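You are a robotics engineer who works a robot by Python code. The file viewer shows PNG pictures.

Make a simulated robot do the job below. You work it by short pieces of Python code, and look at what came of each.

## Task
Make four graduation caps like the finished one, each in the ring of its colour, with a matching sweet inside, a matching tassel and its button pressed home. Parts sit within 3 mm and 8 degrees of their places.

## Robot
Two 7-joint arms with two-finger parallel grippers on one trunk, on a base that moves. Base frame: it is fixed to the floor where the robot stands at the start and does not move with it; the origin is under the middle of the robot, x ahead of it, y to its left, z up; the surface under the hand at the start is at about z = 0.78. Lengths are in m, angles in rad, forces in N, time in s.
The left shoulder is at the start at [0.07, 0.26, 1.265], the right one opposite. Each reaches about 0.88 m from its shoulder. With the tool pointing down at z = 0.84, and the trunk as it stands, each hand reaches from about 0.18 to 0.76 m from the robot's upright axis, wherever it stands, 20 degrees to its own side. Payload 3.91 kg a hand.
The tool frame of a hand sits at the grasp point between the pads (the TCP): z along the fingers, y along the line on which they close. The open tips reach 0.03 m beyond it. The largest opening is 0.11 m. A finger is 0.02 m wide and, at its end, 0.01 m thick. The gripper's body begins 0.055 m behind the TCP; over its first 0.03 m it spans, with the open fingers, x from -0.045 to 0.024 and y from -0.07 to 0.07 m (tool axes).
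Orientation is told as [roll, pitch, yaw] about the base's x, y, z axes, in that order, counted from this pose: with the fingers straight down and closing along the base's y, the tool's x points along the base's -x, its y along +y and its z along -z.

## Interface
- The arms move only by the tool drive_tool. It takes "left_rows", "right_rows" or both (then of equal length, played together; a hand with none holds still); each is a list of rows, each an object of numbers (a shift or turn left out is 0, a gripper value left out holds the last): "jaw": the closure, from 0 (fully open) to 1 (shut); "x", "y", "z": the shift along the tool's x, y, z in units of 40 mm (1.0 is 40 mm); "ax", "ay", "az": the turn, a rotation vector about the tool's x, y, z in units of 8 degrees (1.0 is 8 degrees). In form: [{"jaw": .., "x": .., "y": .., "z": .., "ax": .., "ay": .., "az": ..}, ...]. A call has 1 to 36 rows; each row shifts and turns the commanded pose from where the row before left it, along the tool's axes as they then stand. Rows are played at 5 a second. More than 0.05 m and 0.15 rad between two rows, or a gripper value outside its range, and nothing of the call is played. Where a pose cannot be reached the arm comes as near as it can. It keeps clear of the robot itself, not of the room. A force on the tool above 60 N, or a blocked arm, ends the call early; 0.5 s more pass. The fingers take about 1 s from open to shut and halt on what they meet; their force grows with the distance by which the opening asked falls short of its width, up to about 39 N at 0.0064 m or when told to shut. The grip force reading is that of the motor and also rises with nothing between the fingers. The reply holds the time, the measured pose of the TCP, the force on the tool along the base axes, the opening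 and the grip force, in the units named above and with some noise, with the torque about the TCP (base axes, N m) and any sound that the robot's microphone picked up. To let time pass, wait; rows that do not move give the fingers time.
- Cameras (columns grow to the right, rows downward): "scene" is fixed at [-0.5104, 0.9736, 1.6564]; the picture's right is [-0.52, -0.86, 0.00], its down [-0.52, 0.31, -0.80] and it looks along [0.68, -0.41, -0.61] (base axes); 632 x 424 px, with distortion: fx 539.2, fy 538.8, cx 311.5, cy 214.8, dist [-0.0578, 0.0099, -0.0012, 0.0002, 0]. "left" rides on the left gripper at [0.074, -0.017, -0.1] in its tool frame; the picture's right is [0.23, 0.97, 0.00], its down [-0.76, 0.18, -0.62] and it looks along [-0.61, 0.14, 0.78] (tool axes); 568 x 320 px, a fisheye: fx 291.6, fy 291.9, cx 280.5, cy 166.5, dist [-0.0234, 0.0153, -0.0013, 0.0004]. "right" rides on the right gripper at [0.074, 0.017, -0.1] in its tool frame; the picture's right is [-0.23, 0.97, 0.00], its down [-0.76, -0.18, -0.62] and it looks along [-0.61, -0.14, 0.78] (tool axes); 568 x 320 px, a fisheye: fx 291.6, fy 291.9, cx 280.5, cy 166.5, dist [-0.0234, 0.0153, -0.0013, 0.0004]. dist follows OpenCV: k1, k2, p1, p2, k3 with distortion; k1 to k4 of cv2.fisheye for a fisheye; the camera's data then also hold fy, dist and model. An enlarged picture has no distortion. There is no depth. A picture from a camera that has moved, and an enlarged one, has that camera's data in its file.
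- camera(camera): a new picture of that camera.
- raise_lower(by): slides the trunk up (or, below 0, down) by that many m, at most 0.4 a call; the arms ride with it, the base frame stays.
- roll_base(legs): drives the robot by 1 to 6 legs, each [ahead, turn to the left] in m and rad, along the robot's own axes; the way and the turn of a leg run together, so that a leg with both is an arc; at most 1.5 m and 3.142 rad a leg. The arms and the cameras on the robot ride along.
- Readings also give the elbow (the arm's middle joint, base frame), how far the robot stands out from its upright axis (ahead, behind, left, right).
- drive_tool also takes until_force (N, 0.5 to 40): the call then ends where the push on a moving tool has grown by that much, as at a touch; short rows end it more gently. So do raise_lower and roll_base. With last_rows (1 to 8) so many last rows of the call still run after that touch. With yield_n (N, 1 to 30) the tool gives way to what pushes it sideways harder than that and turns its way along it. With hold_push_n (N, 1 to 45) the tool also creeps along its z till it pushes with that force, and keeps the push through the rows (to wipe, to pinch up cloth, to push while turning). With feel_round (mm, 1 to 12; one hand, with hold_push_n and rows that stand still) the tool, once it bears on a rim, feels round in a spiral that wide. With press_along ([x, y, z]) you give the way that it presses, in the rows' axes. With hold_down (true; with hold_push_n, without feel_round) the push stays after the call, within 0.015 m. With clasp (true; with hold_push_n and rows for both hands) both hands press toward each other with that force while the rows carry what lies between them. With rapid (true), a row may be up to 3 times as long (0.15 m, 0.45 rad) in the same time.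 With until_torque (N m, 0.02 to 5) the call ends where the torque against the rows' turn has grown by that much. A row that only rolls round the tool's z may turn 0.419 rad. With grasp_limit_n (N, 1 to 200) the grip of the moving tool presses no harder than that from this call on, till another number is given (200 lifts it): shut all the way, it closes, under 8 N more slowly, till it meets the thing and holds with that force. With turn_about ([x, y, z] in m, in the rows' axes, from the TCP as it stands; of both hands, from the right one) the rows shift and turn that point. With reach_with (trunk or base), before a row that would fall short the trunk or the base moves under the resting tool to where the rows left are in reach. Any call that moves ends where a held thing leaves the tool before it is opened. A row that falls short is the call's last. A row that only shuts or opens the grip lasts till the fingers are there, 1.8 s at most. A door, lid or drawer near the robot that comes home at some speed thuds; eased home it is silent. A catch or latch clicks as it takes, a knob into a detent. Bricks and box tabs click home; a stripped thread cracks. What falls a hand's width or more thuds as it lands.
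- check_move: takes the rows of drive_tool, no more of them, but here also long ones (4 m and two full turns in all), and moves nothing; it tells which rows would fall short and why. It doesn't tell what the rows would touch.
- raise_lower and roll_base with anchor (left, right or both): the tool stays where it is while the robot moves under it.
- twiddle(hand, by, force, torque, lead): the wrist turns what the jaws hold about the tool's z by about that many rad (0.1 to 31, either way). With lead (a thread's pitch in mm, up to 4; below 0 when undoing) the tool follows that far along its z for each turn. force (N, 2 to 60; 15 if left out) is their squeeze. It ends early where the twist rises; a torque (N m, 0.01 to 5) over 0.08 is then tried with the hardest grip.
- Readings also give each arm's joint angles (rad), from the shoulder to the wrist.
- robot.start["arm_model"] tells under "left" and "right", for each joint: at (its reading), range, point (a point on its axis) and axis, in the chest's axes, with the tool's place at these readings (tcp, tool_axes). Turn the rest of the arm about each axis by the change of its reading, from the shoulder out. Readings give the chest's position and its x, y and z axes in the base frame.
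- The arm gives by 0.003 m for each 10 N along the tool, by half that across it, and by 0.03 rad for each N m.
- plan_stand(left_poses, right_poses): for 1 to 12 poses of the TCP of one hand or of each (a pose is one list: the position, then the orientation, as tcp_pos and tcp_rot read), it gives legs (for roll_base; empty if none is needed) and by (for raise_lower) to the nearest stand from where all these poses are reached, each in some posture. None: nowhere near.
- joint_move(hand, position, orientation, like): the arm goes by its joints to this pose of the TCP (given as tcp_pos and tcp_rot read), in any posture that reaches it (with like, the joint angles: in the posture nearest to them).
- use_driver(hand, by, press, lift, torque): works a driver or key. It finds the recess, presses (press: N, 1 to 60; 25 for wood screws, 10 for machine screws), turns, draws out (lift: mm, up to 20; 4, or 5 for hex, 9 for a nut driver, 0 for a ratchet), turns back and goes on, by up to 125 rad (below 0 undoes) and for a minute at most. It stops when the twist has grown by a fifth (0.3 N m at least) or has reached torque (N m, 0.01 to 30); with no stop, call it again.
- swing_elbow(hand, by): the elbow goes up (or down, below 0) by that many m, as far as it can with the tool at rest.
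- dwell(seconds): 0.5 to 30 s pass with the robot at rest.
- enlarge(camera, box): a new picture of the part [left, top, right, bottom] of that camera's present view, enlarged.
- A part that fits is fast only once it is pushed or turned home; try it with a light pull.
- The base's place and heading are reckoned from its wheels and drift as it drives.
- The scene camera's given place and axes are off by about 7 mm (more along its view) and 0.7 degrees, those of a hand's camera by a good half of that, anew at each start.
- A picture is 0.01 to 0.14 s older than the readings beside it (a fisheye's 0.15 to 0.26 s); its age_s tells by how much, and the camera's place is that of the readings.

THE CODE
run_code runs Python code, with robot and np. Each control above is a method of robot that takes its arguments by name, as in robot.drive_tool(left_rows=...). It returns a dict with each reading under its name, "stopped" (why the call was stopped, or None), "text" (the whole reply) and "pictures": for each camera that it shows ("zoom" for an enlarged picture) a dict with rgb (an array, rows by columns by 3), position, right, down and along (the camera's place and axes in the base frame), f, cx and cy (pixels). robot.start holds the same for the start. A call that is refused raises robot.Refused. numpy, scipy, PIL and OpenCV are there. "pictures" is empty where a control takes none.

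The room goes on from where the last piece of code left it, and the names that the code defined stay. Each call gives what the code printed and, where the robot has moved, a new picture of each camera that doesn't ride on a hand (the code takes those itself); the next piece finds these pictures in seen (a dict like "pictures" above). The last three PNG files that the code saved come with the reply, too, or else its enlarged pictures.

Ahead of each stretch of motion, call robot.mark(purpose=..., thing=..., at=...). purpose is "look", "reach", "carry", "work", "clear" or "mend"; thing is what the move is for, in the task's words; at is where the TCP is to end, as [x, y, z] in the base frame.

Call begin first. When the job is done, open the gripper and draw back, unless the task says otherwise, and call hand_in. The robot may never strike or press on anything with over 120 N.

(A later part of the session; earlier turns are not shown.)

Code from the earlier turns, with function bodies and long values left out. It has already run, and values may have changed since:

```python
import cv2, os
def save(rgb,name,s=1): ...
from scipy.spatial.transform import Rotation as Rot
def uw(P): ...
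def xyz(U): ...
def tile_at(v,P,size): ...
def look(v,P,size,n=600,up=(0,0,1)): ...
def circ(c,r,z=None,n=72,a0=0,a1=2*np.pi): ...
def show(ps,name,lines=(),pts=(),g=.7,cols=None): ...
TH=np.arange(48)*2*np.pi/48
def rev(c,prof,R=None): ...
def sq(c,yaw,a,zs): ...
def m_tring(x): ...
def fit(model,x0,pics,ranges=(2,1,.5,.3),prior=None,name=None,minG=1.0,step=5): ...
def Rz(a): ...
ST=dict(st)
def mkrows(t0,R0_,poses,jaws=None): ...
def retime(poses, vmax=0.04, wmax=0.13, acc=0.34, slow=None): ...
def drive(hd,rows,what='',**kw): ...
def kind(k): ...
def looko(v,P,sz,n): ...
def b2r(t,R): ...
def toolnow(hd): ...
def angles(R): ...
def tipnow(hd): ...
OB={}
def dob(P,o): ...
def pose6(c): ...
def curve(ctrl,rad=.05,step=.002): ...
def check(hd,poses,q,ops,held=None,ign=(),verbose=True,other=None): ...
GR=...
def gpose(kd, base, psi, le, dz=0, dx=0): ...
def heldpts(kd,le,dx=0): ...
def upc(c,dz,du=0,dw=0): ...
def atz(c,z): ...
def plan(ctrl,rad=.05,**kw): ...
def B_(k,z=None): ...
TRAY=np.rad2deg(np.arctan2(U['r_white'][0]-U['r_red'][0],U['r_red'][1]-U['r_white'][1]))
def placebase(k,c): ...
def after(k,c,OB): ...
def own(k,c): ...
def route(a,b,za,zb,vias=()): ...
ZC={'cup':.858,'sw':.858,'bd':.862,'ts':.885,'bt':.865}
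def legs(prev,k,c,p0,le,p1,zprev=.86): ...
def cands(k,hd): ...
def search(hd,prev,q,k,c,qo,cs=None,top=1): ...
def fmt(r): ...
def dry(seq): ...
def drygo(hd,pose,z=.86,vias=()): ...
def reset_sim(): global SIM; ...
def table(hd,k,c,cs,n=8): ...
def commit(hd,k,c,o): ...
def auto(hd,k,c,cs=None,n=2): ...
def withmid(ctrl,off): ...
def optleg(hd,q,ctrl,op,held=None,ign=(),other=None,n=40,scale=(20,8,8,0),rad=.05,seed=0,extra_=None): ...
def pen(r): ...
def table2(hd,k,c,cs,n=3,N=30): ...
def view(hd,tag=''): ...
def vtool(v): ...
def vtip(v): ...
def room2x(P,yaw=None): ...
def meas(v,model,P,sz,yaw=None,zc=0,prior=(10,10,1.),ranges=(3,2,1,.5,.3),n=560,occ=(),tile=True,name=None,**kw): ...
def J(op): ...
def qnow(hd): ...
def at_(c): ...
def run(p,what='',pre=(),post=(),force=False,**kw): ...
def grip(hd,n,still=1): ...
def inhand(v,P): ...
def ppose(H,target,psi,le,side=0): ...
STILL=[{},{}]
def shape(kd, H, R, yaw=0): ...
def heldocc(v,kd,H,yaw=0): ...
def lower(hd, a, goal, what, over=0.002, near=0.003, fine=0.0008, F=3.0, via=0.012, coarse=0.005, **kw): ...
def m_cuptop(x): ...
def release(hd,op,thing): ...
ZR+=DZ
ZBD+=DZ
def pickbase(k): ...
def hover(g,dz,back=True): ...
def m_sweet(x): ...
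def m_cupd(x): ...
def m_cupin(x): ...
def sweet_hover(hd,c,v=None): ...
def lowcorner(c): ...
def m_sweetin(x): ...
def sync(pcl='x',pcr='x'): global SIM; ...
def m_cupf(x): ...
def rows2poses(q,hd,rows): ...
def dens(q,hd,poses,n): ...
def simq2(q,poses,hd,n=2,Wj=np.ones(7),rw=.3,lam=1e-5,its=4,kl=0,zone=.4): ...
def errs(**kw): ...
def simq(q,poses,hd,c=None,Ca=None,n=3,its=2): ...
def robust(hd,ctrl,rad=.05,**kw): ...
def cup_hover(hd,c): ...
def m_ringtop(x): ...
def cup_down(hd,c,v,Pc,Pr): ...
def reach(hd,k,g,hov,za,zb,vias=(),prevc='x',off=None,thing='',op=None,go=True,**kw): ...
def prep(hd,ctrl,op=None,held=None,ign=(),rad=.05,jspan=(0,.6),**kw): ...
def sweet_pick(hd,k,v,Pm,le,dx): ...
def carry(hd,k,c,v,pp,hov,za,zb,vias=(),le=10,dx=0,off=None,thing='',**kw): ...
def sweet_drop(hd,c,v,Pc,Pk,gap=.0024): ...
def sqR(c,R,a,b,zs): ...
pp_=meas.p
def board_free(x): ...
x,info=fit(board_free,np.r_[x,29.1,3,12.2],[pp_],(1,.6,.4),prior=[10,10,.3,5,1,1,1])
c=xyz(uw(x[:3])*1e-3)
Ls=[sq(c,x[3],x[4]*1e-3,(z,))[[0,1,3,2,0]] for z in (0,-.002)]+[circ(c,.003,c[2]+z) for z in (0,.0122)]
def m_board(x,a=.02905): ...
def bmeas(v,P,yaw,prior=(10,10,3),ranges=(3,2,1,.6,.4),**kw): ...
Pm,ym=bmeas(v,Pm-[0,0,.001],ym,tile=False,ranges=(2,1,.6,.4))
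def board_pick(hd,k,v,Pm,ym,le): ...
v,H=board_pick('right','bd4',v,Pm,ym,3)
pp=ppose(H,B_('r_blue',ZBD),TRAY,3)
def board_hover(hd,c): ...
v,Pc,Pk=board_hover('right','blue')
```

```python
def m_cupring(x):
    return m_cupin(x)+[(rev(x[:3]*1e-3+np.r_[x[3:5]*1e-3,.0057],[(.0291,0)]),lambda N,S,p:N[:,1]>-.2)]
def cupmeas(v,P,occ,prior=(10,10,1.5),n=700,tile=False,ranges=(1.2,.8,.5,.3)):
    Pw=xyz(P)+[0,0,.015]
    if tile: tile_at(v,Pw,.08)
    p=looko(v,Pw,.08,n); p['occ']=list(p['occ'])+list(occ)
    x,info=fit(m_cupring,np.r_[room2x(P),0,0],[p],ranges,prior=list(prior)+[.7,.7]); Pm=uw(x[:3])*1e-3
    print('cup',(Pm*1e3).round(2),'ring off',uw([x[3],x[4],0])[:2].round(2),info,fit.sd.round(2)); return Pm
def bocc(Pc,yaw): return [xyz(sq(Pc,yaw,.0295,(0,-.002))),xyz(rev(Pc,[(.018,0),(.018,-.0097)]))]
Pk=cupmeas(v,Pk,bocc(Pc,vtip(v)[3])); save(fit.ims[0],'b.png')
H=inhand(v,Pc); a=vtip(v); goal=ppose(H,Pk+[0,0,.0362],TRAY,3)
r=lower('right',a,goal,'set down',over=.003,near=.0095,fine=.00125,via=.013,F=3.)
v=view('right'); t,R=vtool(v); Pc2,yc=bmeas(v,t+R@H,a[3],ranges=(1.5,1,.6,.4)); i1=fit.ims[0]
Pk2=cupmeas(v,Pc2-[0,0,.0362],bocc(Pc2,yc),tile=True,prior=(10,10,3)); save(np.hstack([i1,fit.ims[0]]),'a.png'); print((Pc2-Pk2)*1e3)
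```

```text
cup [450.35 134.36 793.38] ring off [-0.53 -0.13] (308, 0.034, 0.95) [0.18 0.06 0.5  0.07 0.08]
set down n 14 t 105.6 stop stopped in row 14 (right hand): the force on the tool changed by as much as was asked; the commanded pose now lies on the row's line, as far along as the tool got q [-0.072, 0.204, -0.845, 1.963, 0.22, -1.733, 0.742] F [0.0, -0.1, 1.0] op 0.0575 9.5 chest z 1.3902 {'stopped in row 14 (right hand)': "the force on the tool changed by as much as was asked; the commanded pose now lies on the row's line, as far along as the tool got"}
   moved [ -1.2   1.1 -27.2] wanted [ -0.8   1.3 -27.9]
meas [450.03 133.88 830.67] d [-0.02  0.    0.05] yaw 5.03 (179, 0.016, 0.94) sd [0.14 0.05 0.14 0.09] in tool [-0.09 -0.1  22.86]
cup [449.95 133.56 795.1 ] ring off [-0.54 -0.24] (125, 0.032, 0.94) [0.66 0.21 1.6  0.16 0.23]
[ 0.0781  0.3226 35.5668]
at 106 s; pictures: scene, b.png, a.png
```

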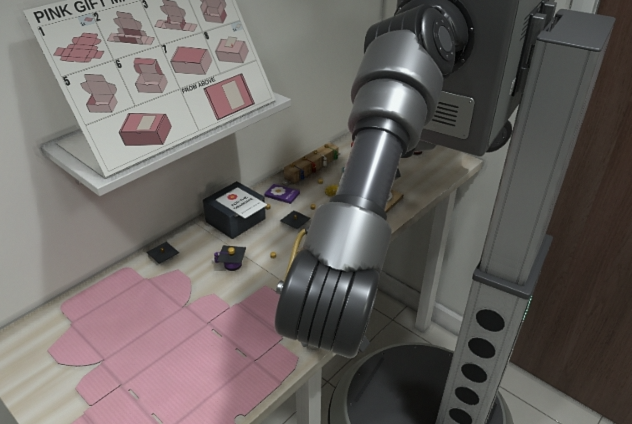

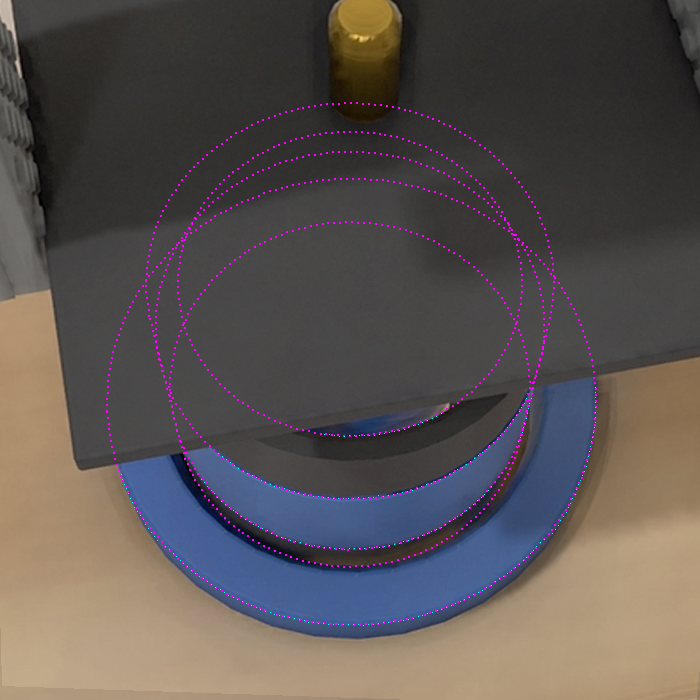

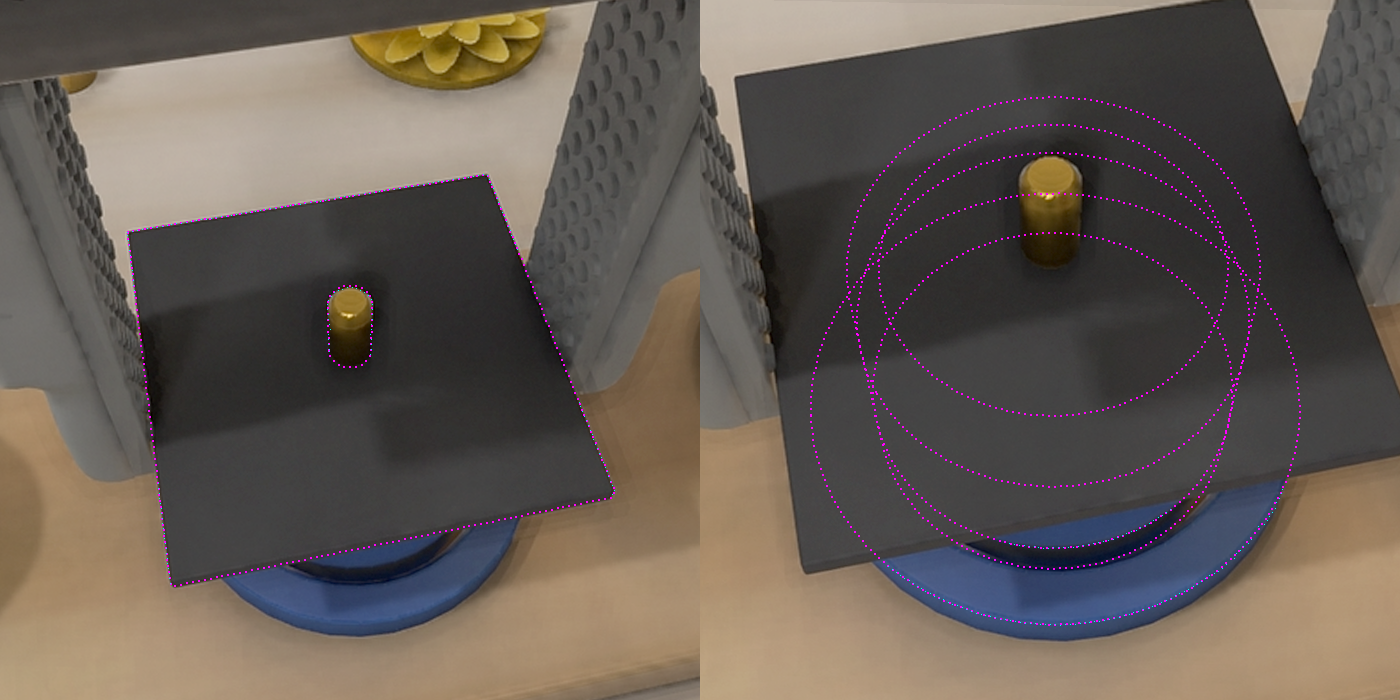

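```python
after('bd4','blue',OB)
r=release('right',.072,'square board of the blue cap')
sync('x','blue'); GR['ts'].update(zt=.0015); ZC['ts']=.885
for le in (7,10):
    g=gpose('ts',pickbase('ts_blue'),0,le,dx=.004); p=reach('right','ts_blue',g,hover(g,.022),.86,.855,prevc='blue',go=False)
    pp=gpose('ts',placebase('ts_blue','blue'),TRAY,le,dx=.004)
    check('right',plan(route(g,upc(pp,.02),.85,.885)),p['Q'][-1],.013,heldpts('ts',le,.004),own('ts_blue','blue'))
```

```text
open n 1 t 106.2 stop None q [-0.072, 0.204, -0.846, 1.962, 0.22, -1.733, 0.744] F [0.8, -0.6, -0.4] op 0.0723 0.1 chest z 1.3902 {'left_mean force': [-0.04, 0.18, 0.2], 'right_mean force': [-0.21, 0.05, 0.59]}
  n 12 e 0.0000 marg 0.17 (j6@2) dq 0.10 arm 0.031 backwall hand (0.02, 'backwall', 11) obj (0.025, 'ts_red', 11) held  other 0.31 q [ 0.37 -0.05 -0.3   1.34  0.21 -1.6   0.28]
  robust [('backwall', 0.031, array([ 0.4, -0. , -0.3,  1.3,  0.2, -1.6,  0.3])), ('backwall', 0.031, array([ 0.4, -0. , -0.3,  1.3,  0.2, -1.6,  0.3])), ('backwall', 0.031, array([ 0.4, -0.1, -0.3,  1.3,  0.3, -1.6,  0.2]))]
  n 4 e 0.0000 marg 0.34 (j2@3) dq 0.03 arm 0.029 backwall hand (0.018, 'backwall', 2) obj (0.02, 'ts_red', 2) held  other 0.37 q [ 0.37 -0.06 -0.28  1.26  0.2  -1.52  0.27]
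  n 11 e 0.0000 marg 0.14 (j6@7) dq 0.14 arm 0.029 backwall hand (0.018, 'backwall', 0) obj (0.028, 'ts_red', 0) held (0.022, 'tray', 10) other 0.31 q [-0.02  0.26 -0.93  2.06  0.18 -1.78  0.88]
  n 12 e 0.0000 marg 0.17 (j6@2) dq 0.09 arm 0.041 backwall hand (0.025, 'backwall', 11) obj (0.026, 'ts_red', 11) held  other 0.31 q [ 0.34 -0.03 -0.33  1.38  0.2  -1.56  0.31]
  robust [('backwall', 0.041, array([ 0.3, -0. , -0.3,  1.4,  0.2, -1.6,  0.3])), ('backwall', 0.041, array([ 0.3, -0. , -0.3,  1.4,  0.1, -1.6,  0.4])), ('backwall', 0.041, array([ 0.3, -0. , -0.3,  1.4,  0.3, -1.6,  0.3]))]
  n 4 e 0.0000 marg 0.36 (j2@3) dq 0.03 arm 0.039 backwall hand (0.023, 'backwall', 2) obj (0.02, 'ts_red', 2) held  other 0.37 q [ 0.34 -0.04 -0.31  1.3   0.19 -1.49  0.31]
  n 11 e 0.0000 marg 0.18 (j6@8) dq 0.13 arm 0.039 backwall hand (0.023, 'backwall', 0) obj (0.028, 'ts_red', 0) held (0.022, 'tray', 10) other 0.31 q [ 0.03  0.32 -1.03  2.07  0.17 -1.75  0.99]
at 106 s; pictures: scene
```

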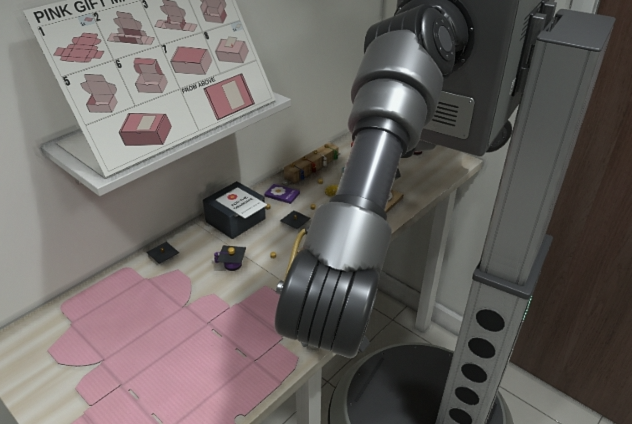

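```python
def reach(hd,k,g,hov,za,zb,vias=(),prevc='x',off=None,thing='',op=None,go=True,js=.4,**kw):
    a=tipnow(hd); ctrl=withmid(route(a,hov,za,zb,vias),off); kw.setdefault('vmax',.035)
    p=prep(hd,ctrl,op=op or GR[kind(k)]['op'],ign=own(k,prevc),jspan=(js,1),**kw)
    rb=robust(hd,ctrl,**kw); check(hd,plan([hov,upc(g,.01),g],vmax=.02),p['Q'][-1],op or GR[kind(k)]['op'],ign=own(k,'x'))
    assert rb>.015
    if not go: return p
    robot.mark(purpose='reach',thing=thing,at=at_(g))
    return run(p,'reach',post=STILL)
g=gpose('ts',pickbase('ts_blue'),0,10,dx=.004)
r=reach('right','ts_blue',g,hover(g,.02),.86,.855,prevc='blue',thing='blue tassel')
v=view('right'); P=xyz(pickbase('ts_blue')+[-.018,0,-.004]); tile_at(v,P,.08); tile_at(v,xyz(pickbase('ts_blue')),.03); tile_at(v,xyz(pickbase('ts_blue')+[-.039,0,-.012]),.04)
show([look(v,P,.075,700),look(v,xyz(pickbase('ts_blue')+[0,0,.003]),.025,700)],'a.png',g=.6); save(v['raw']['rgb'],'b.png',1.5)
```

```text
n 12 e 0.0000 marg 0.17 (j6@2) dq 0.09 arm 0.041 backwall hand (0.025, 'backwall', 11) obj (0.024, 'ts_red', 11) held  other 0.31 q [ 0.34 -0.03 -0.33  1.38  0.2  -1.56  0.31]
  robust [('backwall', 0.041, array([ 0.3, -0. , -0.3,  1.4,  0.2, -1.6,  0.3])), ('backwall', 0.041, array([ 0.3, -0. , -0.3,  1.4,  0.1, -1.6,  0.4])), ('backwall', 0.041, array([ 0.3, -0. , -0.3,  1.4,  0.3, -1.6,  0.3]))]
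  n 3 e 0.0000 marg 0.36 (j2@2) dq 0.04 arm 0.039 backwall hand (0.023, 'backwall', 1) obj (0.02, 'ts_red', 1) held  other 0.37 q [ 0.34 -0.04 -0.31  1.3   0.19 -1.49  0.31]
reach n 14 t 109.5 stop None q [0.342, -0.031, -0.323, 1.375, 0.201, -1.559, 0.311] F [0.4, 0.2, 1.0] op 0.0367 0.1 chest z 1.3902 {'left_mean force': [-0.11, -0.1, -0.12], 'right_mean force': [-0.11, -0.1, 0.34]}
   end err mm [-0.3 -1.1 -1.5] deg [-0.17 -0.25  0.13] dq vs sim [ 0.   -0.    0.01 -0.   -0.   -0.   -0.  ]
at 110 s; pictures: scene, a.png, b.png
```

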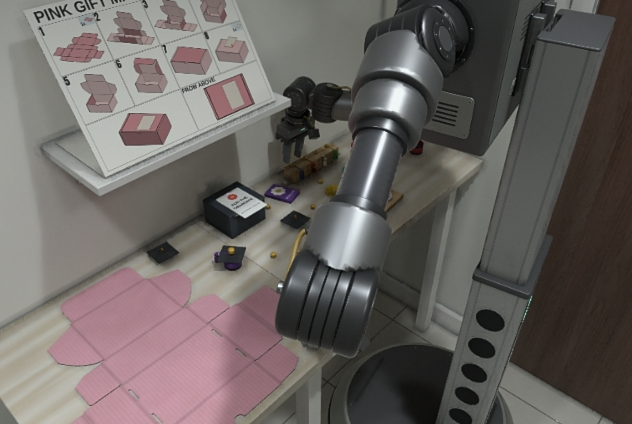

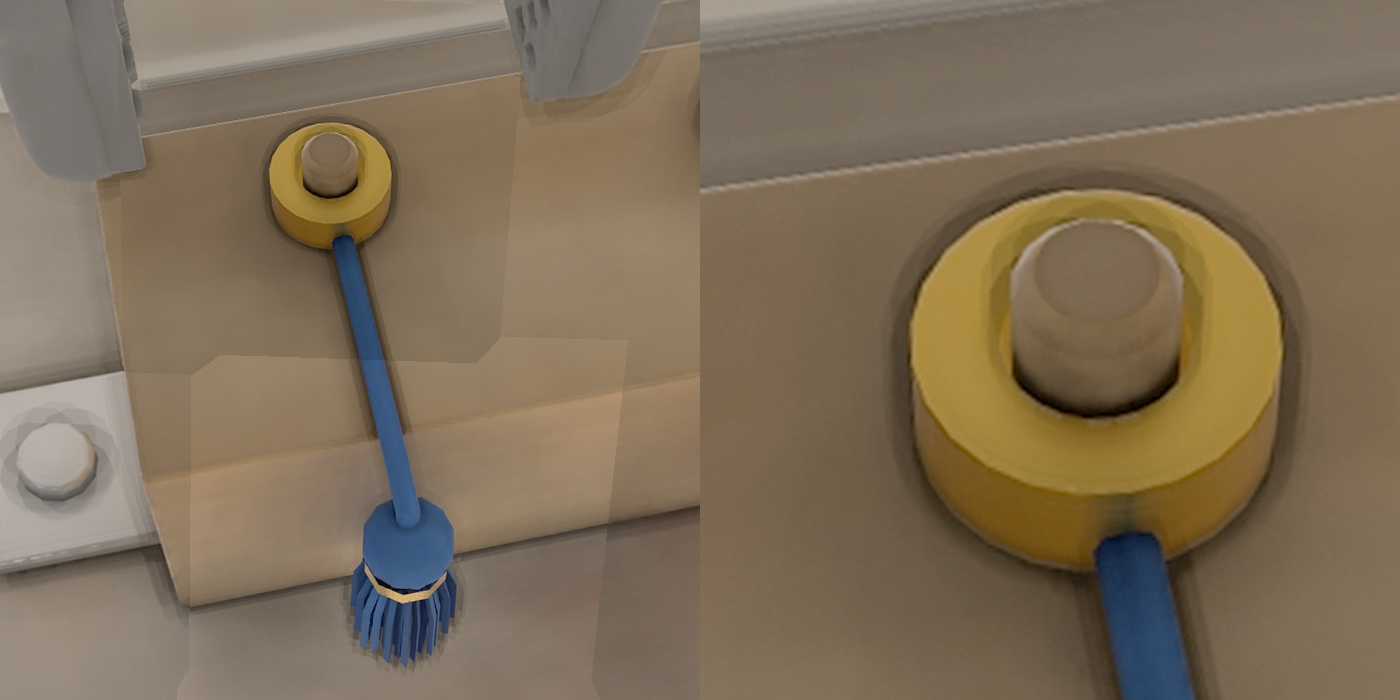

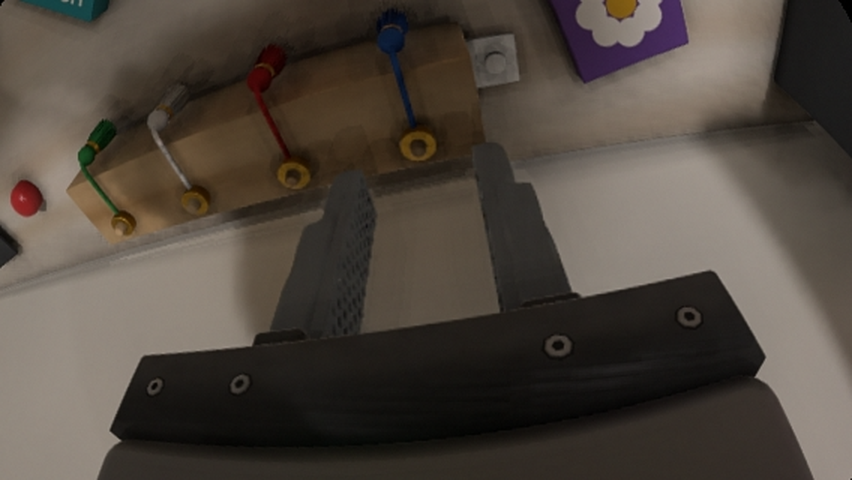

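```python
SPH=np.array([(np.cos(b)*np.cos(a),np.cos(b)*np.sin(a),np.sin(b)) for a in TH[::2] for b in np.linspace(-1.5,1.5,13)])
TS=dict(r=6.5,h=5.0,ri=3.3,L=38.85,zh=-5.7,rh=4.4,rc=1.15,zc=1.3)
def tassel_parts(c,R,T):
    r,hh,ri,L,zh,rh,rc,zc=[T[k]*1e-3 for k in('r','h','ri','L','zh','rh','rc','zc')]
    cord=np.array([(-x_,rc*np.cos(a),zc+rc*np.sin(a)) for x_ in (.010,.028) for a in TH[::3]])@R.T+c
    return [(rev(c,[(r,0),(r,hh)],R),lambda N,S,p:(N[:,1]<.8)),(rev(c,[(r,hh)],R),lambda N,S,p:N[:,1]>.4),(rev(c,[(ri,hh)],R),lambda N,S,p:N[:,1]>.5),
            (SPH*rh+c+R@np.array([-L,0,zh]),lambda N,S,p:np.abs(N[:,1])<.6),(cord,lambda N,S,p:np.abs(N[:,1])<.4)]
def m_tassel(x):
    R=Rot.from_euler('xyz',[0,x[4] if len(x)>4 else 0,x[3]],degrees=True).as_matrix(); return tassel_parts(x[:3]*1e-3,R,TS)
KEYT=['r','h','ri','L','rh','rc']
def tas_free(x):
    T=dict(TS); T.update(zip(KEYT,x[4:])); return tassel_parts(x[:3]*1e-3,Rz(x[3]),T)
P=pickbase('ts_blue')
# stand rings for depth
Pr_={}
for c in ('blue','red','white'):
    Pr_[c]=meas(v,m_tring,pickbase('ts_'+c),.025,zc=.003,prior=(10,10,.05),n=500,ranges=(2,1,.5,.25))
print('spacing',np.linalg.norm(Pr_['blue']-Pr_['red'])*1e3,np.linalg.norm(Pr_['red']-Pr_['white'])*1e3)
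pic=looko(v,xyz(P+[-.018,0,-.002]),.065,1000)
x,info=fit(tas_free,np.r_[room2x(Pr_['blue'],0),[TS[k] for k in KEYT]],[pic],(1,.6,.4,.25),prior=[10,10,.05,5,1,1,1,1,1,1],name='a.png'); print(uw(x[:3]),x[3]-15.6,dict(zip(KEYT,x[4:].round(2))),info)
```

```text
meas [726.61 113.37 818.  ] d [-0.99 -1.48  0.  ] yaw None (170, 0.057, 0.85) sd [0.07 0.05 0.05] in tool [ 6.83 -0.05 50.85]
meas [726.45  62.82 818.  ] d [-1.22 -1.84  0.  ] yaw None (168, 0.055, 0.82) sd [0.07 0.06 0.05] in tool [  6.86 -50.61  50.75]
meas [725.91  12.76 818.  ] d [-2.79 -0.69  0.  ] yaw None (156, 0.051, 0.82) sd [0.08 0.07 0.05] in tool [   7.27 -100.67   50.59]
spacing 50.55732437743641 50.05979866158271
[726.459  113.3947 818.0039] -0.2216949761173268 {'r': np.float64(6.54), 'h': np.float64(4.99), 'ri': np.float64(3.4), 'L': np.float64(38.89), 'rh': np.float64(4.76), 'rc': np.float64(1.22)} (312, 0.011, 0.98)
at 110 s; pictures: a.png
```

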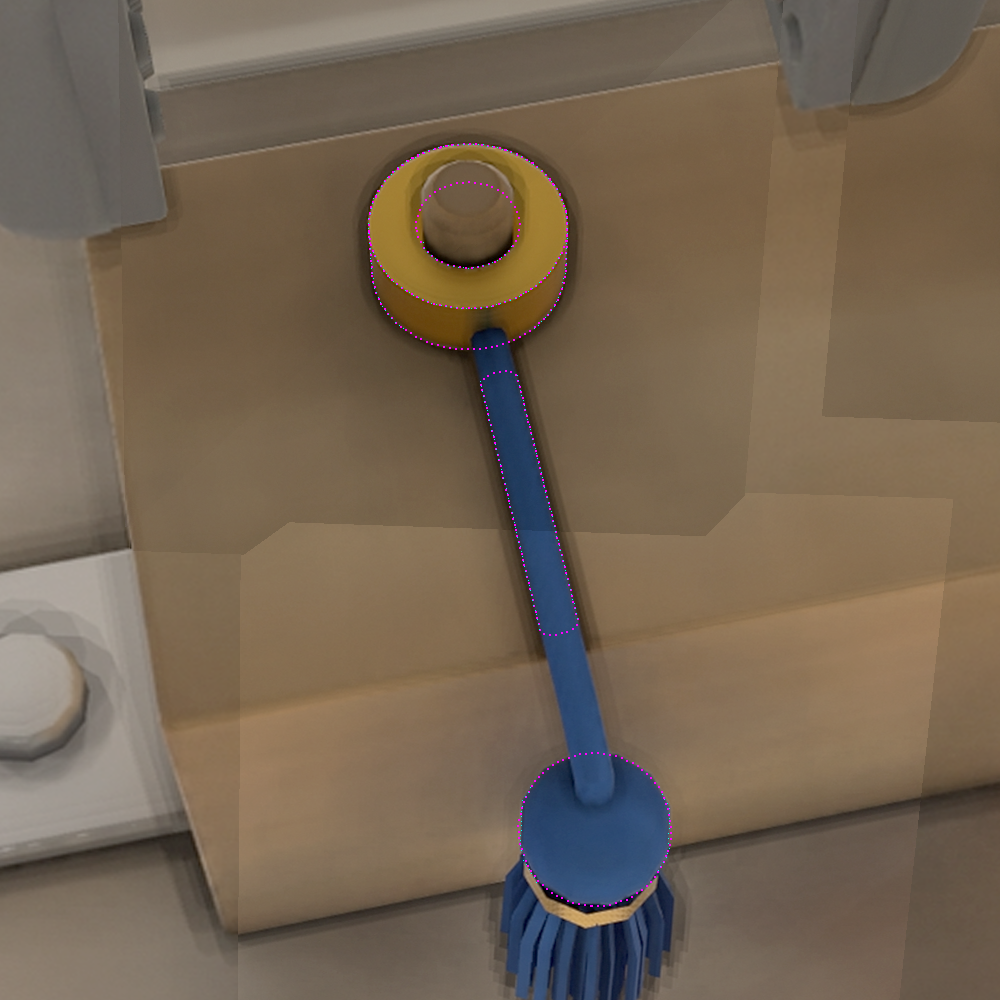

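```python
TS.update(r=6.53,h=5.0,ri=3.4,L=38.88,rh=4.75,rc=1.21)
def tmeas(v,P,yaw,prior=(10,10,1),ranges=(1,.6,.4,.25),pitch=None,tile=True,occ=()):
    c=xyz(P+Rz(yaw)@[-.018,0,-.002])
    if tile: tile_at(v,c,.075); tile_at(v,xyz(P),.025)
    pic=looko(v,c,.065,1000); pic['occ']=list(pic['occ'])+list(occ)
    x,info=fit(m_tassel,np.r_[room2x(P,yaw),[] if pitch is None else [0]],[pic],ranges,prior=list(prior)+[10]+([] if pitch is None else [pitch]))
    Pm=uw(x[:3])*1e-3; print('tassel',(Pm*1e3).round(2),'yaw %.2f'%(x[3]-15.6),x[4:].round(2),info,fit.sd.round(2),'in tool',(inhand(v,Pm)*1e3).round(2),'yaw in hand %.2f'%(x[3]-15.6-vtip(v)[3])); return Pm,x[3]-15.6
Pm,ym=tmeas(v,Pr_['blue'],0,tile=False)
def tassel_pick(hd,k,v,Pm,ym,le=10):
    a=vtip(v); g=gpose('ts',Pm,ym,le,dx=.004)
    p=prep(hd,[a,upc(g,.011),g],ign=(k,'stand'),vmax=.008)
    r=run(p,'down',post=[{}],until_force=3); r=grip(hd,15); assert .009<r[hd+'_opening']<.0145
    v=view(hd); t,R=pose6(g); Hw=(Pm-t)@R; t,R=vtool(v); print('wanted',Hw*1e3)
    Pc,yc=tmeas(v,t+R@Hw,ym,ranges=(1.5,1,.6,.4,.25)); save(fit.ims[0],'a.png',.8); print('low corner above stand',(lowcorner(vtip(v))-Pc[2])*1e3)
    return v,inhand(v,Pc),yc-vtip(v)[3]
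v,H,dy=tassel_pick('right','ts_blue',v,Pm,ym)
```

```text
tassel [726.39 113.41 818.09] yaw -0.22 [] (311, 0.012, 1.0) [0.24 0.04 0.37 0.1 ] in tool [ 7.03 -0.02 50.73] yaw in hand -0.08
  n 5 e 0.0000 marg 0.36 (j2@4) dq 0.02 arm 0.040 backwall hand (0.024, 'backwall', 0) obj (0.015, 'ts_red', 2) held  other 0.37 q [ 0.34 -0.04 -0.31  1.31  0.19 -1.49  0.31]
down n 6 t 111.2 stop None q [0.337, -0.035, -0.325, 1.321, 0.199, -1.496, 0.314] F [0.4, 0.6, 0.9] op 0.0306 0.1 chest z 1.3903 {}
   end err mm [-0.7 -0.3  0.5] deg [ 0.04  0.14 -0.16] dq vs sim [-0.    0.   -0.01  0.01  0.   -0.    0.  ]
grip n 2 t 113.0 stop None q [0.339, -0.035, -0.326, 1.318, 0.199, -1.496, 0.316] F [0.3, -0.3, 0.5] op 0.0123 12.9 chest z 1.3902 {'left_mean force': [-0.02, 0.07, -0.01], 'right_mean force': [-0.38, -0.16, 0.32]}
wanted [ 4.547   0.     32.4847]
tassel [726.46 113.86 818.06] yaw -0.90 [] (229, 0.019, 0.98) [0.34 0.06 0.43 0.16] in tool [ 4.39 -0.09 32.33] yaw in hand -0.87
low corner above stand 1.299761568326896
at 113 s; pictures: scene, a.png
```

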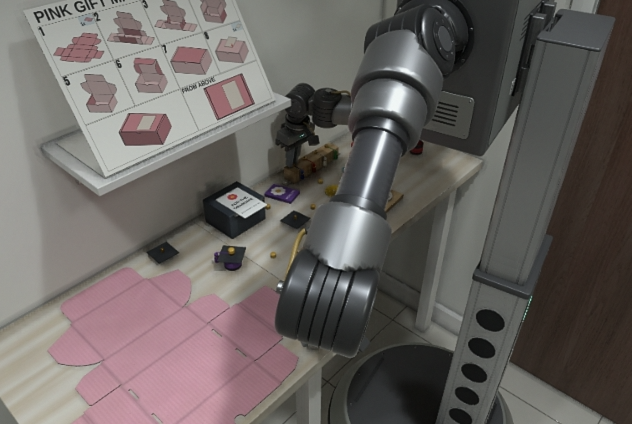

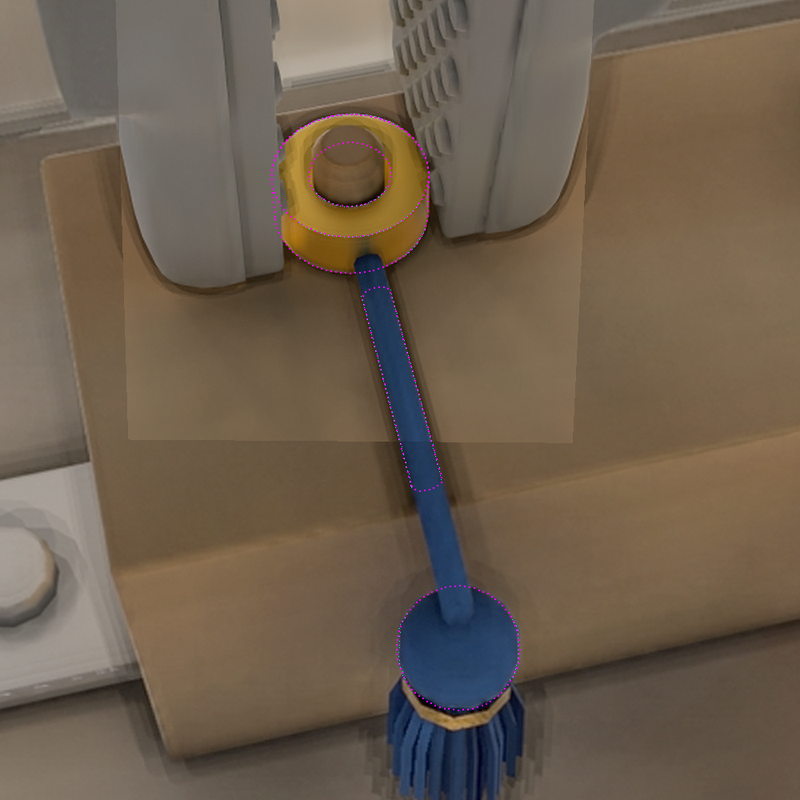

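```python
ZBD=.8303; ZCUP=ZBD-.002
def tassel_carry(hd,k,c,v,H,dy,zc=.888,vias=(),yawb=None):
    a=vtip(v); yawb=TRAY if yawb is None else yawb
    pp=ppose(H,PEG.get(c,B_('r_'+c,ZBD)),yawb-dy,a[4]); hov=upc(pp,.021)
    ctrl=[a,upc(a,.034)]+route(upc(a,.034,du=-.004),hov,a[2]+.04,zc,vias)[1:]
    D=curve(ctrl,[0,.012]+[.04]*(len(ctrl)-4)+[.012,0]); slow=np.where((D[:,2]<a[2]+.013)&(np.arange(len(D))<len(D)/2),.25,1)
    global plan
    _plan=plan; plan=lambda ctrl,rad=0,**kw: retime([pose6(c_) for c_ in D],slow=slow,vmax=.035)
    try:
        p=prep(hd,ctrl,held=heldpts('ts',a[4],.004),ign=(k,'stand','P'+c)); rb=robust(hd,ctrl); assert rb>.015
    finally: plan=_plan
    robot.mark(purpose='carry',thing=c+' tassel onto the peg of the '+c+' cap',at=at_(pp))
    return run(p,'carry',post=STILL)
PEG={'blue':np.r_[.4500,.1339,ZBD]}
r=tassel_carry('right','ts_blue','blue',v,H,dy)
def tocc(Pc,yc):
    R=Rz(yc); return [xyz(rev(Pc,[(.0067,0),(.0067,.005)])),xyz(np.array([(-x_,y_,z_) for x_ in (0,.04) for y_ in (-.0013,.0013) for z_ in (0,.003)])@R.T+Pc),xyz(rev(Pc+R@[-.039,0,0],[(.005,0),(.0065,-.031)]))]
def tassel_hover(hd,c,Pb=None,yb=None):
    v=view(hd); t,R=vtool(v); a=vtip(v)
    Pb=PEG.get(c,B_('r_'+c,ZBD)) if Pb is None else Pb
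    tile_at(v,xyz(Pb),.1)
    Pc,yc=tmeas(v,t+R@H,a[3]+dy,pitch=2,prior=(10,10,.3)); i1=cv2.resize(fit.ims[0],(700,700))
    Pk,yk=bmeas(v,Pb,TRAY if yb is None else yb,occ=tocc(Pc,yc),tile=False,ranges=(2.5,1.5,1,.6,.4)); save(np.hstack([i1,fit.ims[0]]),'a.png')
    print('ring - peg base',((Pc-Pk)*1e3).round(2),'yaw',round(yc-yk,2)); return v,Pc,yc,Pk,yk
v,Pc,yc,Pk,yk=tassel_hover('right','blue')
```

```text
n 14 e 0.0000 marg 0.16 (j6@10) dq 0.12 arm 0.041 backwall hand (0.025, 'backwall', 0) obj (0.023, 'Bblue', 13) held (0.003, 'Bblue', 12) other 0.31 q [ 0.03  0.31 -1.02  2.08  0.15 -1.74  0.99]
NOT OK every row is in reach
  robust [('backwall', 0.041, array([ 0. ,  0.3, -1. ,  2.1,  0.2, -1.7,  1. ])), ('backwall', 0.041, array([ 0. ,  0.3, -1. ,  2.1,  0.1, -1.7,  1. ])), ('backwall', 0.041, array([ 0.1,  0.3, -1.1,  2.1,  0.2, -1.7,  1. ]))]
Traceback (most recent call last):
  File "code100", line 16, in <module>
    r=tassel_carry('right','ts_blue','blue',v,H,dy)
  File "code100", line 14, in tassel_carry
    return run(p,'carry',post=STILL)
  File "code65", line 17, in run
    assert p['ok'] or force
           ^^^^^^^^^^^^^^^^
AssertionError
at 113 s; pictures: scene
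```

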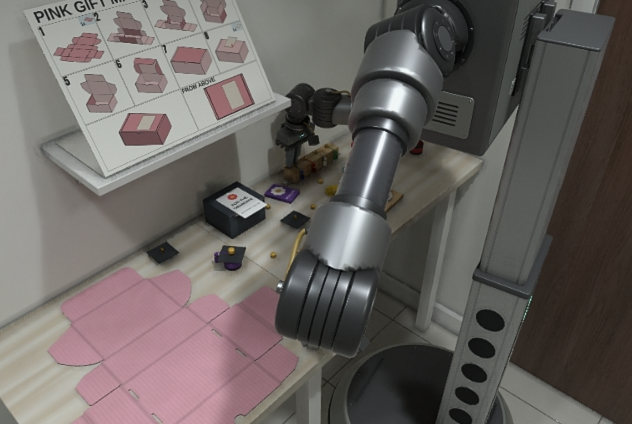

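```python
def prep2(hd,poses,start,end,held=None,ign=()):
    r=check(hd,poses,qnow(hd),ST[hd+'_opening'],held,ign); rows=mkrows(*pose6(start),poses)
    ck=robot.check_move(**{hd+'_rows':rows[:36]})['text'].split('\n')[0]
    r.update(rows=rows,ck=ck,end=end,hd=hd,ok=ck.startswith('every') and r['e']<1e-3 and r['arm']>.012 and r['hand']>.006 and r['obj']>.003 and r['held']>.003 and len(rows)<=34)
    if not r['ok']: print('NOT OK',ck)
    return r
def tassel_carry(hd,k,c,v,H,dy,zc=.888,vias=(),yawb=None):
    a=vtip(v); yawb=TRAY if yawb is None else yawb
    pp=ppose(H,PEG.get(c,B_('r_'+c,ZBD)),yawb-dy,a[4]); hov=upc(pp,.021,du=-.003)
    ctrl=[a,upc(a,.034)]+route(upc(a,.034,du=-.004),hov,a[2]+.04,zc,vias)[1:]
    D=curve(ctrl,[0,.012]+[.04]*(len(ctrl)-4)+[.012,0]); slow=np.where((D[:,2]<a[2]+.013)&(np.arange(len(D))<len(D)/2),.25,1)
    p=prep2(hd,retime([pose6(c_) for c_ in D],slow=slow,vmax=.035),a,hov,heldpts('ts',a[4],.004),(k,'stand','P'+c)); rb=robust(hd,ctrl); assert rb>.015
    robot.mark(purpose='carry',thing=c+' tassel onto the peg of the '+c+' cap',at=at_(pp))
    return run(p,'carry',post=STILL)
r=tassel_carry('right','ts_blue','blue',v,H,dy)
def tocc(Pc,yc):
    R=Rz(yc); return [xyz(rev(Pc,[(.0067,0),(.0067,.005)])),xyz(np.array([(-x_,y_,z_) for x_ in (0,.04) for y_ in (-.0013,.0013) for z_ in (0,.003)])@R.T+Pc),xyz(rev(Pc+R@[-.039,0,0],[(.005,0),(.0065,-.031)]))]
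def tassel_hover(hd,c,Pb=None,yb=None):
    v=view(hd); t,R=vtool(v); a=vtip(v)
    Pb=PEG.get(c,B_('r_'+c,ZBD)) if Pb is None else Pb
    tile_at(v,xyz(Pb),.1)
    Pc,yc=tmeas(v,t+R@H,a[3]+dy,pitch=2,prior=(10,10,.3)); i1=cv2.resize(fit.ims[0],(700,700))
    Pk,yk=bmeas(v,Pb,TRAY if yb is None else yb,occ=tocc(Pc,yc),tile=False,ranges=(2.5,1.5,1,.6,.4)); save(np.hstack([i1,fit.ims[0]]),'a.png')
    print('ring - peg base',((Pc-Pk)*1e3).round(2),'yaw',round(yc-yk,2)); return v,Pc,yc,Pk,yk
v,Pc,yc,Pk,yk=tassel_hover('right','blue')
```

```text
n 14 e 0.0000 marg 0.16 (j6@10) dq 0.12 arm 0.041 backwall hand (0.025, 'backwall', 0) obj (0.023, 'Bblue', 13) held (0.006, 'Bblue', 12) other 0.31 q [ 0.03  0.32 -1.03  2.08  0.14 -1.75  1.  ]
  robust [('backwall', 0.041, array([ 0. ,  0.3, -1. ,  2.1,  0.2, -1.7,  1. ])), ('backwall', 0.041, array([ 0. ,  0.3, -1. ,  2.1,  0.1, -1.7,  1. ])), ('backwall', 0.041, array([ 0.1,  0.3, -1.1,  2.1,  0.2, -1.7,  1. ]))]
carry n 16 t 116.3 stop None q [0.024, 0.318, -1.026, 2.086, 0.134, -1.747, 1.007] F [0.4, 0.4, 0.4] op 0.0123 13.2 chest z 1.3902 {'left_mean force': [0.07, -0.13, 0.01], 'right_mean force': [0.0, 0.57, -0.24]}
   end err mm [-0.6  0.1  1. ] deg [0.06 0.01 0.22] dq vs sim [-0.   -0.    0.01  0.01 -0.01 -0.    0.  ]
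tassel [446.95 133.52 852.15] yaw 5.12 [-0.19] (238, 0.018, 0.96) [0.23 0.07 0.26 0.17 0.63] in tool [ 4.3  -0.13 32.35] yaw in hand -0.85
meas [449.72 133.84 830.95] d [-0.28 -0.06  0.65] yaw 5.08 (158, 0.011, 0.99) sd [0.14 0.05 0.13 0.1 ] in tool [ 5.31 -0.16 53.71]
ring - peg base [-2.77 -0.32 21.2 ] yaw 0.04
at 116 s; pictures: scene, a.png
```

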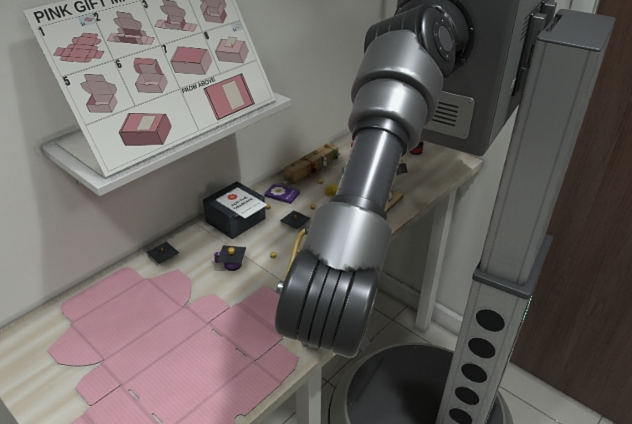

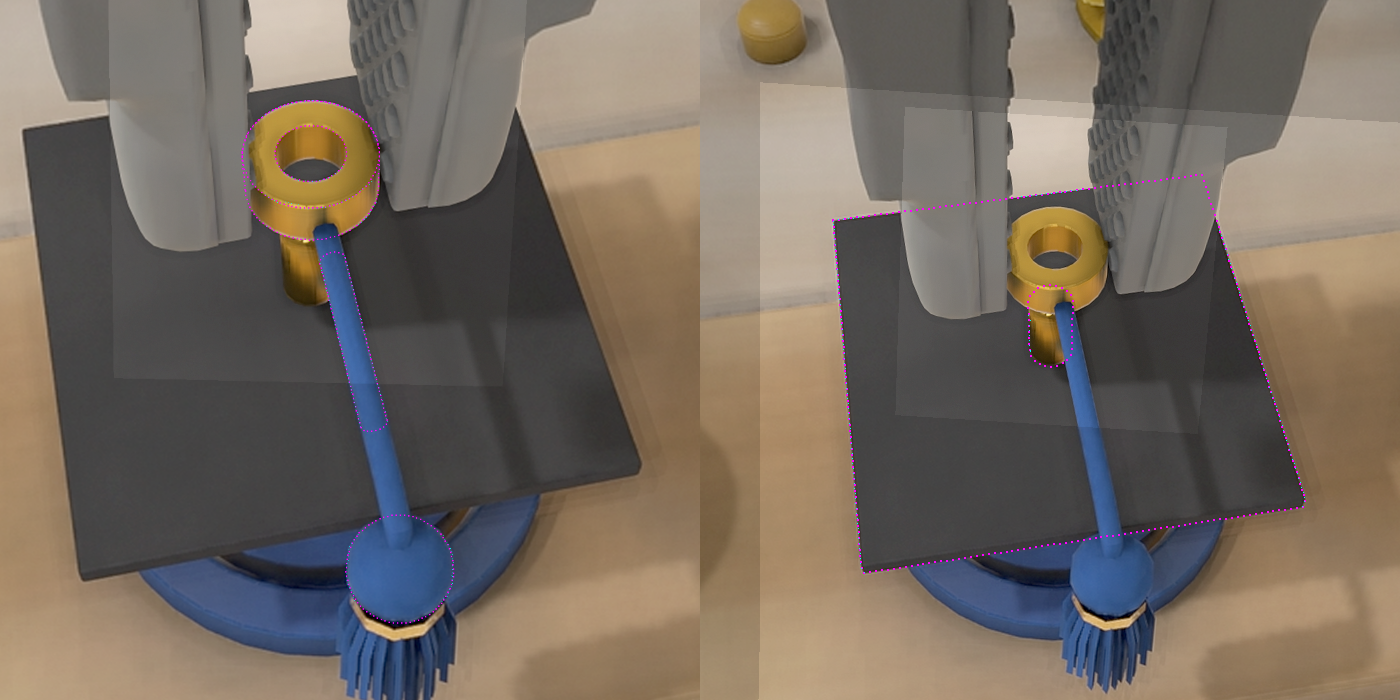

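```python
def shift(hd,v,d,what,n=None,post=STILL,dyaw=0,**kw):
    # pure shift d (room axes) from the present pose
    t,R=vtool(v); n=n or max(1,int(np.ceil(np.linalg.norm(d)/.004))); R1=Rz(dyaw)@R
    poses=[(t+np.array(d)*(i+1)/n,Rz(dyaw*(i+1)/n)@R) for i in range(n)]
    return drive(hd,mkrows(t,R,poses)+list(post),what,**kw)
d=Pk+[0,0,.014]-Pc
r=shift('right',v,d,'align')
v,Pc,yc,Pk,yk=tassel_hover('right','blue',Pk,yk)
```

```text
align n 4 t 117.2 stop None q [0.021, 0.314, -1.019, 2.063, 0.136, -1.724, 0.997] F [0.0, 0.2, -0.7] op 0.0123 13.8 chest z 1.3902 {'left_mean force': [-0.05, -0.31, -0.03], 'right_mean force': [0.04, 0.06, 0.08]}
tassel [449.07 134.74 844.37] yaw 5.14 [-0.24] (236, 0.019, 0.99) [0.22 0.07 0.25 0.16 0.64] in tool [ 4.31 -0.13 32.34] yaw in hand -0.87
meas [449.63 134.13 830.17] d [-0.09  0.3  -0.78] yaw 5.12 (151, 0.007, 1.0) sd [0.14 0.05 0.12 0.09] in tool [ 6.36 -0.83 46.4 ]
ring - peg base [-0.56  0.61 14.2 ] yaw 0.02
at 117 s; pictures: scene, a.png
```

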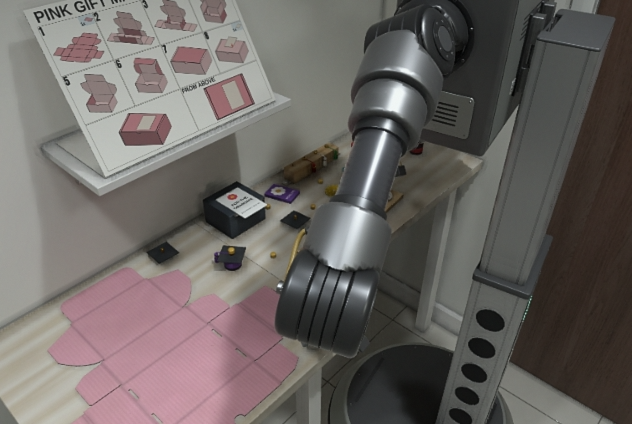

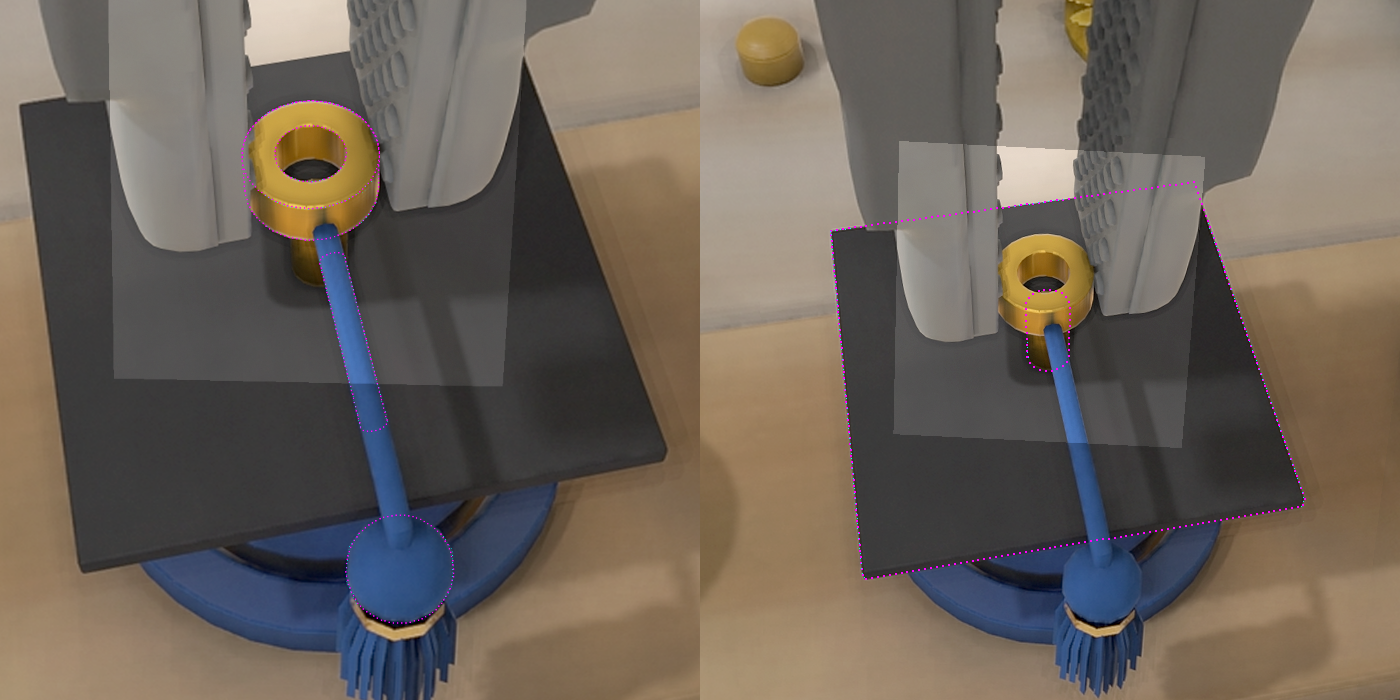

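```python
def thread(hd,v,d,what,first=.0008,step=.0014,over=.0028,F=3.,**kw):
    t,R=vtool(v); zs=[-first]
    while zs[-1]>d[2]-over+1e-6: zs.append(zs[-1]-(step if zs[-1]>d[2]+.002 else .0008))
    poses=[(t+np.r_[d[:2],z],R) for z in zs]; t0_=toolnow(hd)[0]
    r=drive(hd,mkrows(t,R,poses),what,until_force=F,**kw); print('   moved',((toolnow(hd)[0]-t0_)*1e3).round(1),'wanted',(d*1e3).round(1)); return r
r=thread('right',v,Pk-Pc,'thread')
v,Pc,yc,Pk,yk=tassel_hover('right','blue',Pk,yk)
```

```text
thread n 15 t 120.4 stop stopped in row 13 (right hand): the force on the tool changed by as much as was asked; the commanded pose now lies on the row's line, as far along as the tool got q [0.014, 0.314, -1.016, 2.019, 0.138, -1.679, 0.99] F [0.1, 0.2, 1.0] op 0.0123 13.6 chest z 1.3902 {'stopped in row 13 (right hand)': "the force on the tool changed by as much as was asked; the commanded pose now lies on the row's line, as far along as the tool got"}
   moved [  1.3   0.2 -14. ] wanted [  0.6  -0.6 -14.2]
tassel [451.21 134.1  830.58] yaw 5.22 [-0.83] (222, 0.018, 0.97) [0.23 0.08 0.26 0.18 0.84] in tool [ 4.22 -0.13 32.41] yaw in hand -0.75
meas [450.41 133.84 830.73] d [ 0.78 -0.29  0.56] yaw 5.04 (140, 0.005, 1.0) sd [0.15 0.06 0.11 0.1 ] in tool [ 5.01 -0.29 32.12]
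ring - peg base [ 0.8   0.25 -0.15] yaw 0.18
at 120 s; pictures: scene, a.png
```

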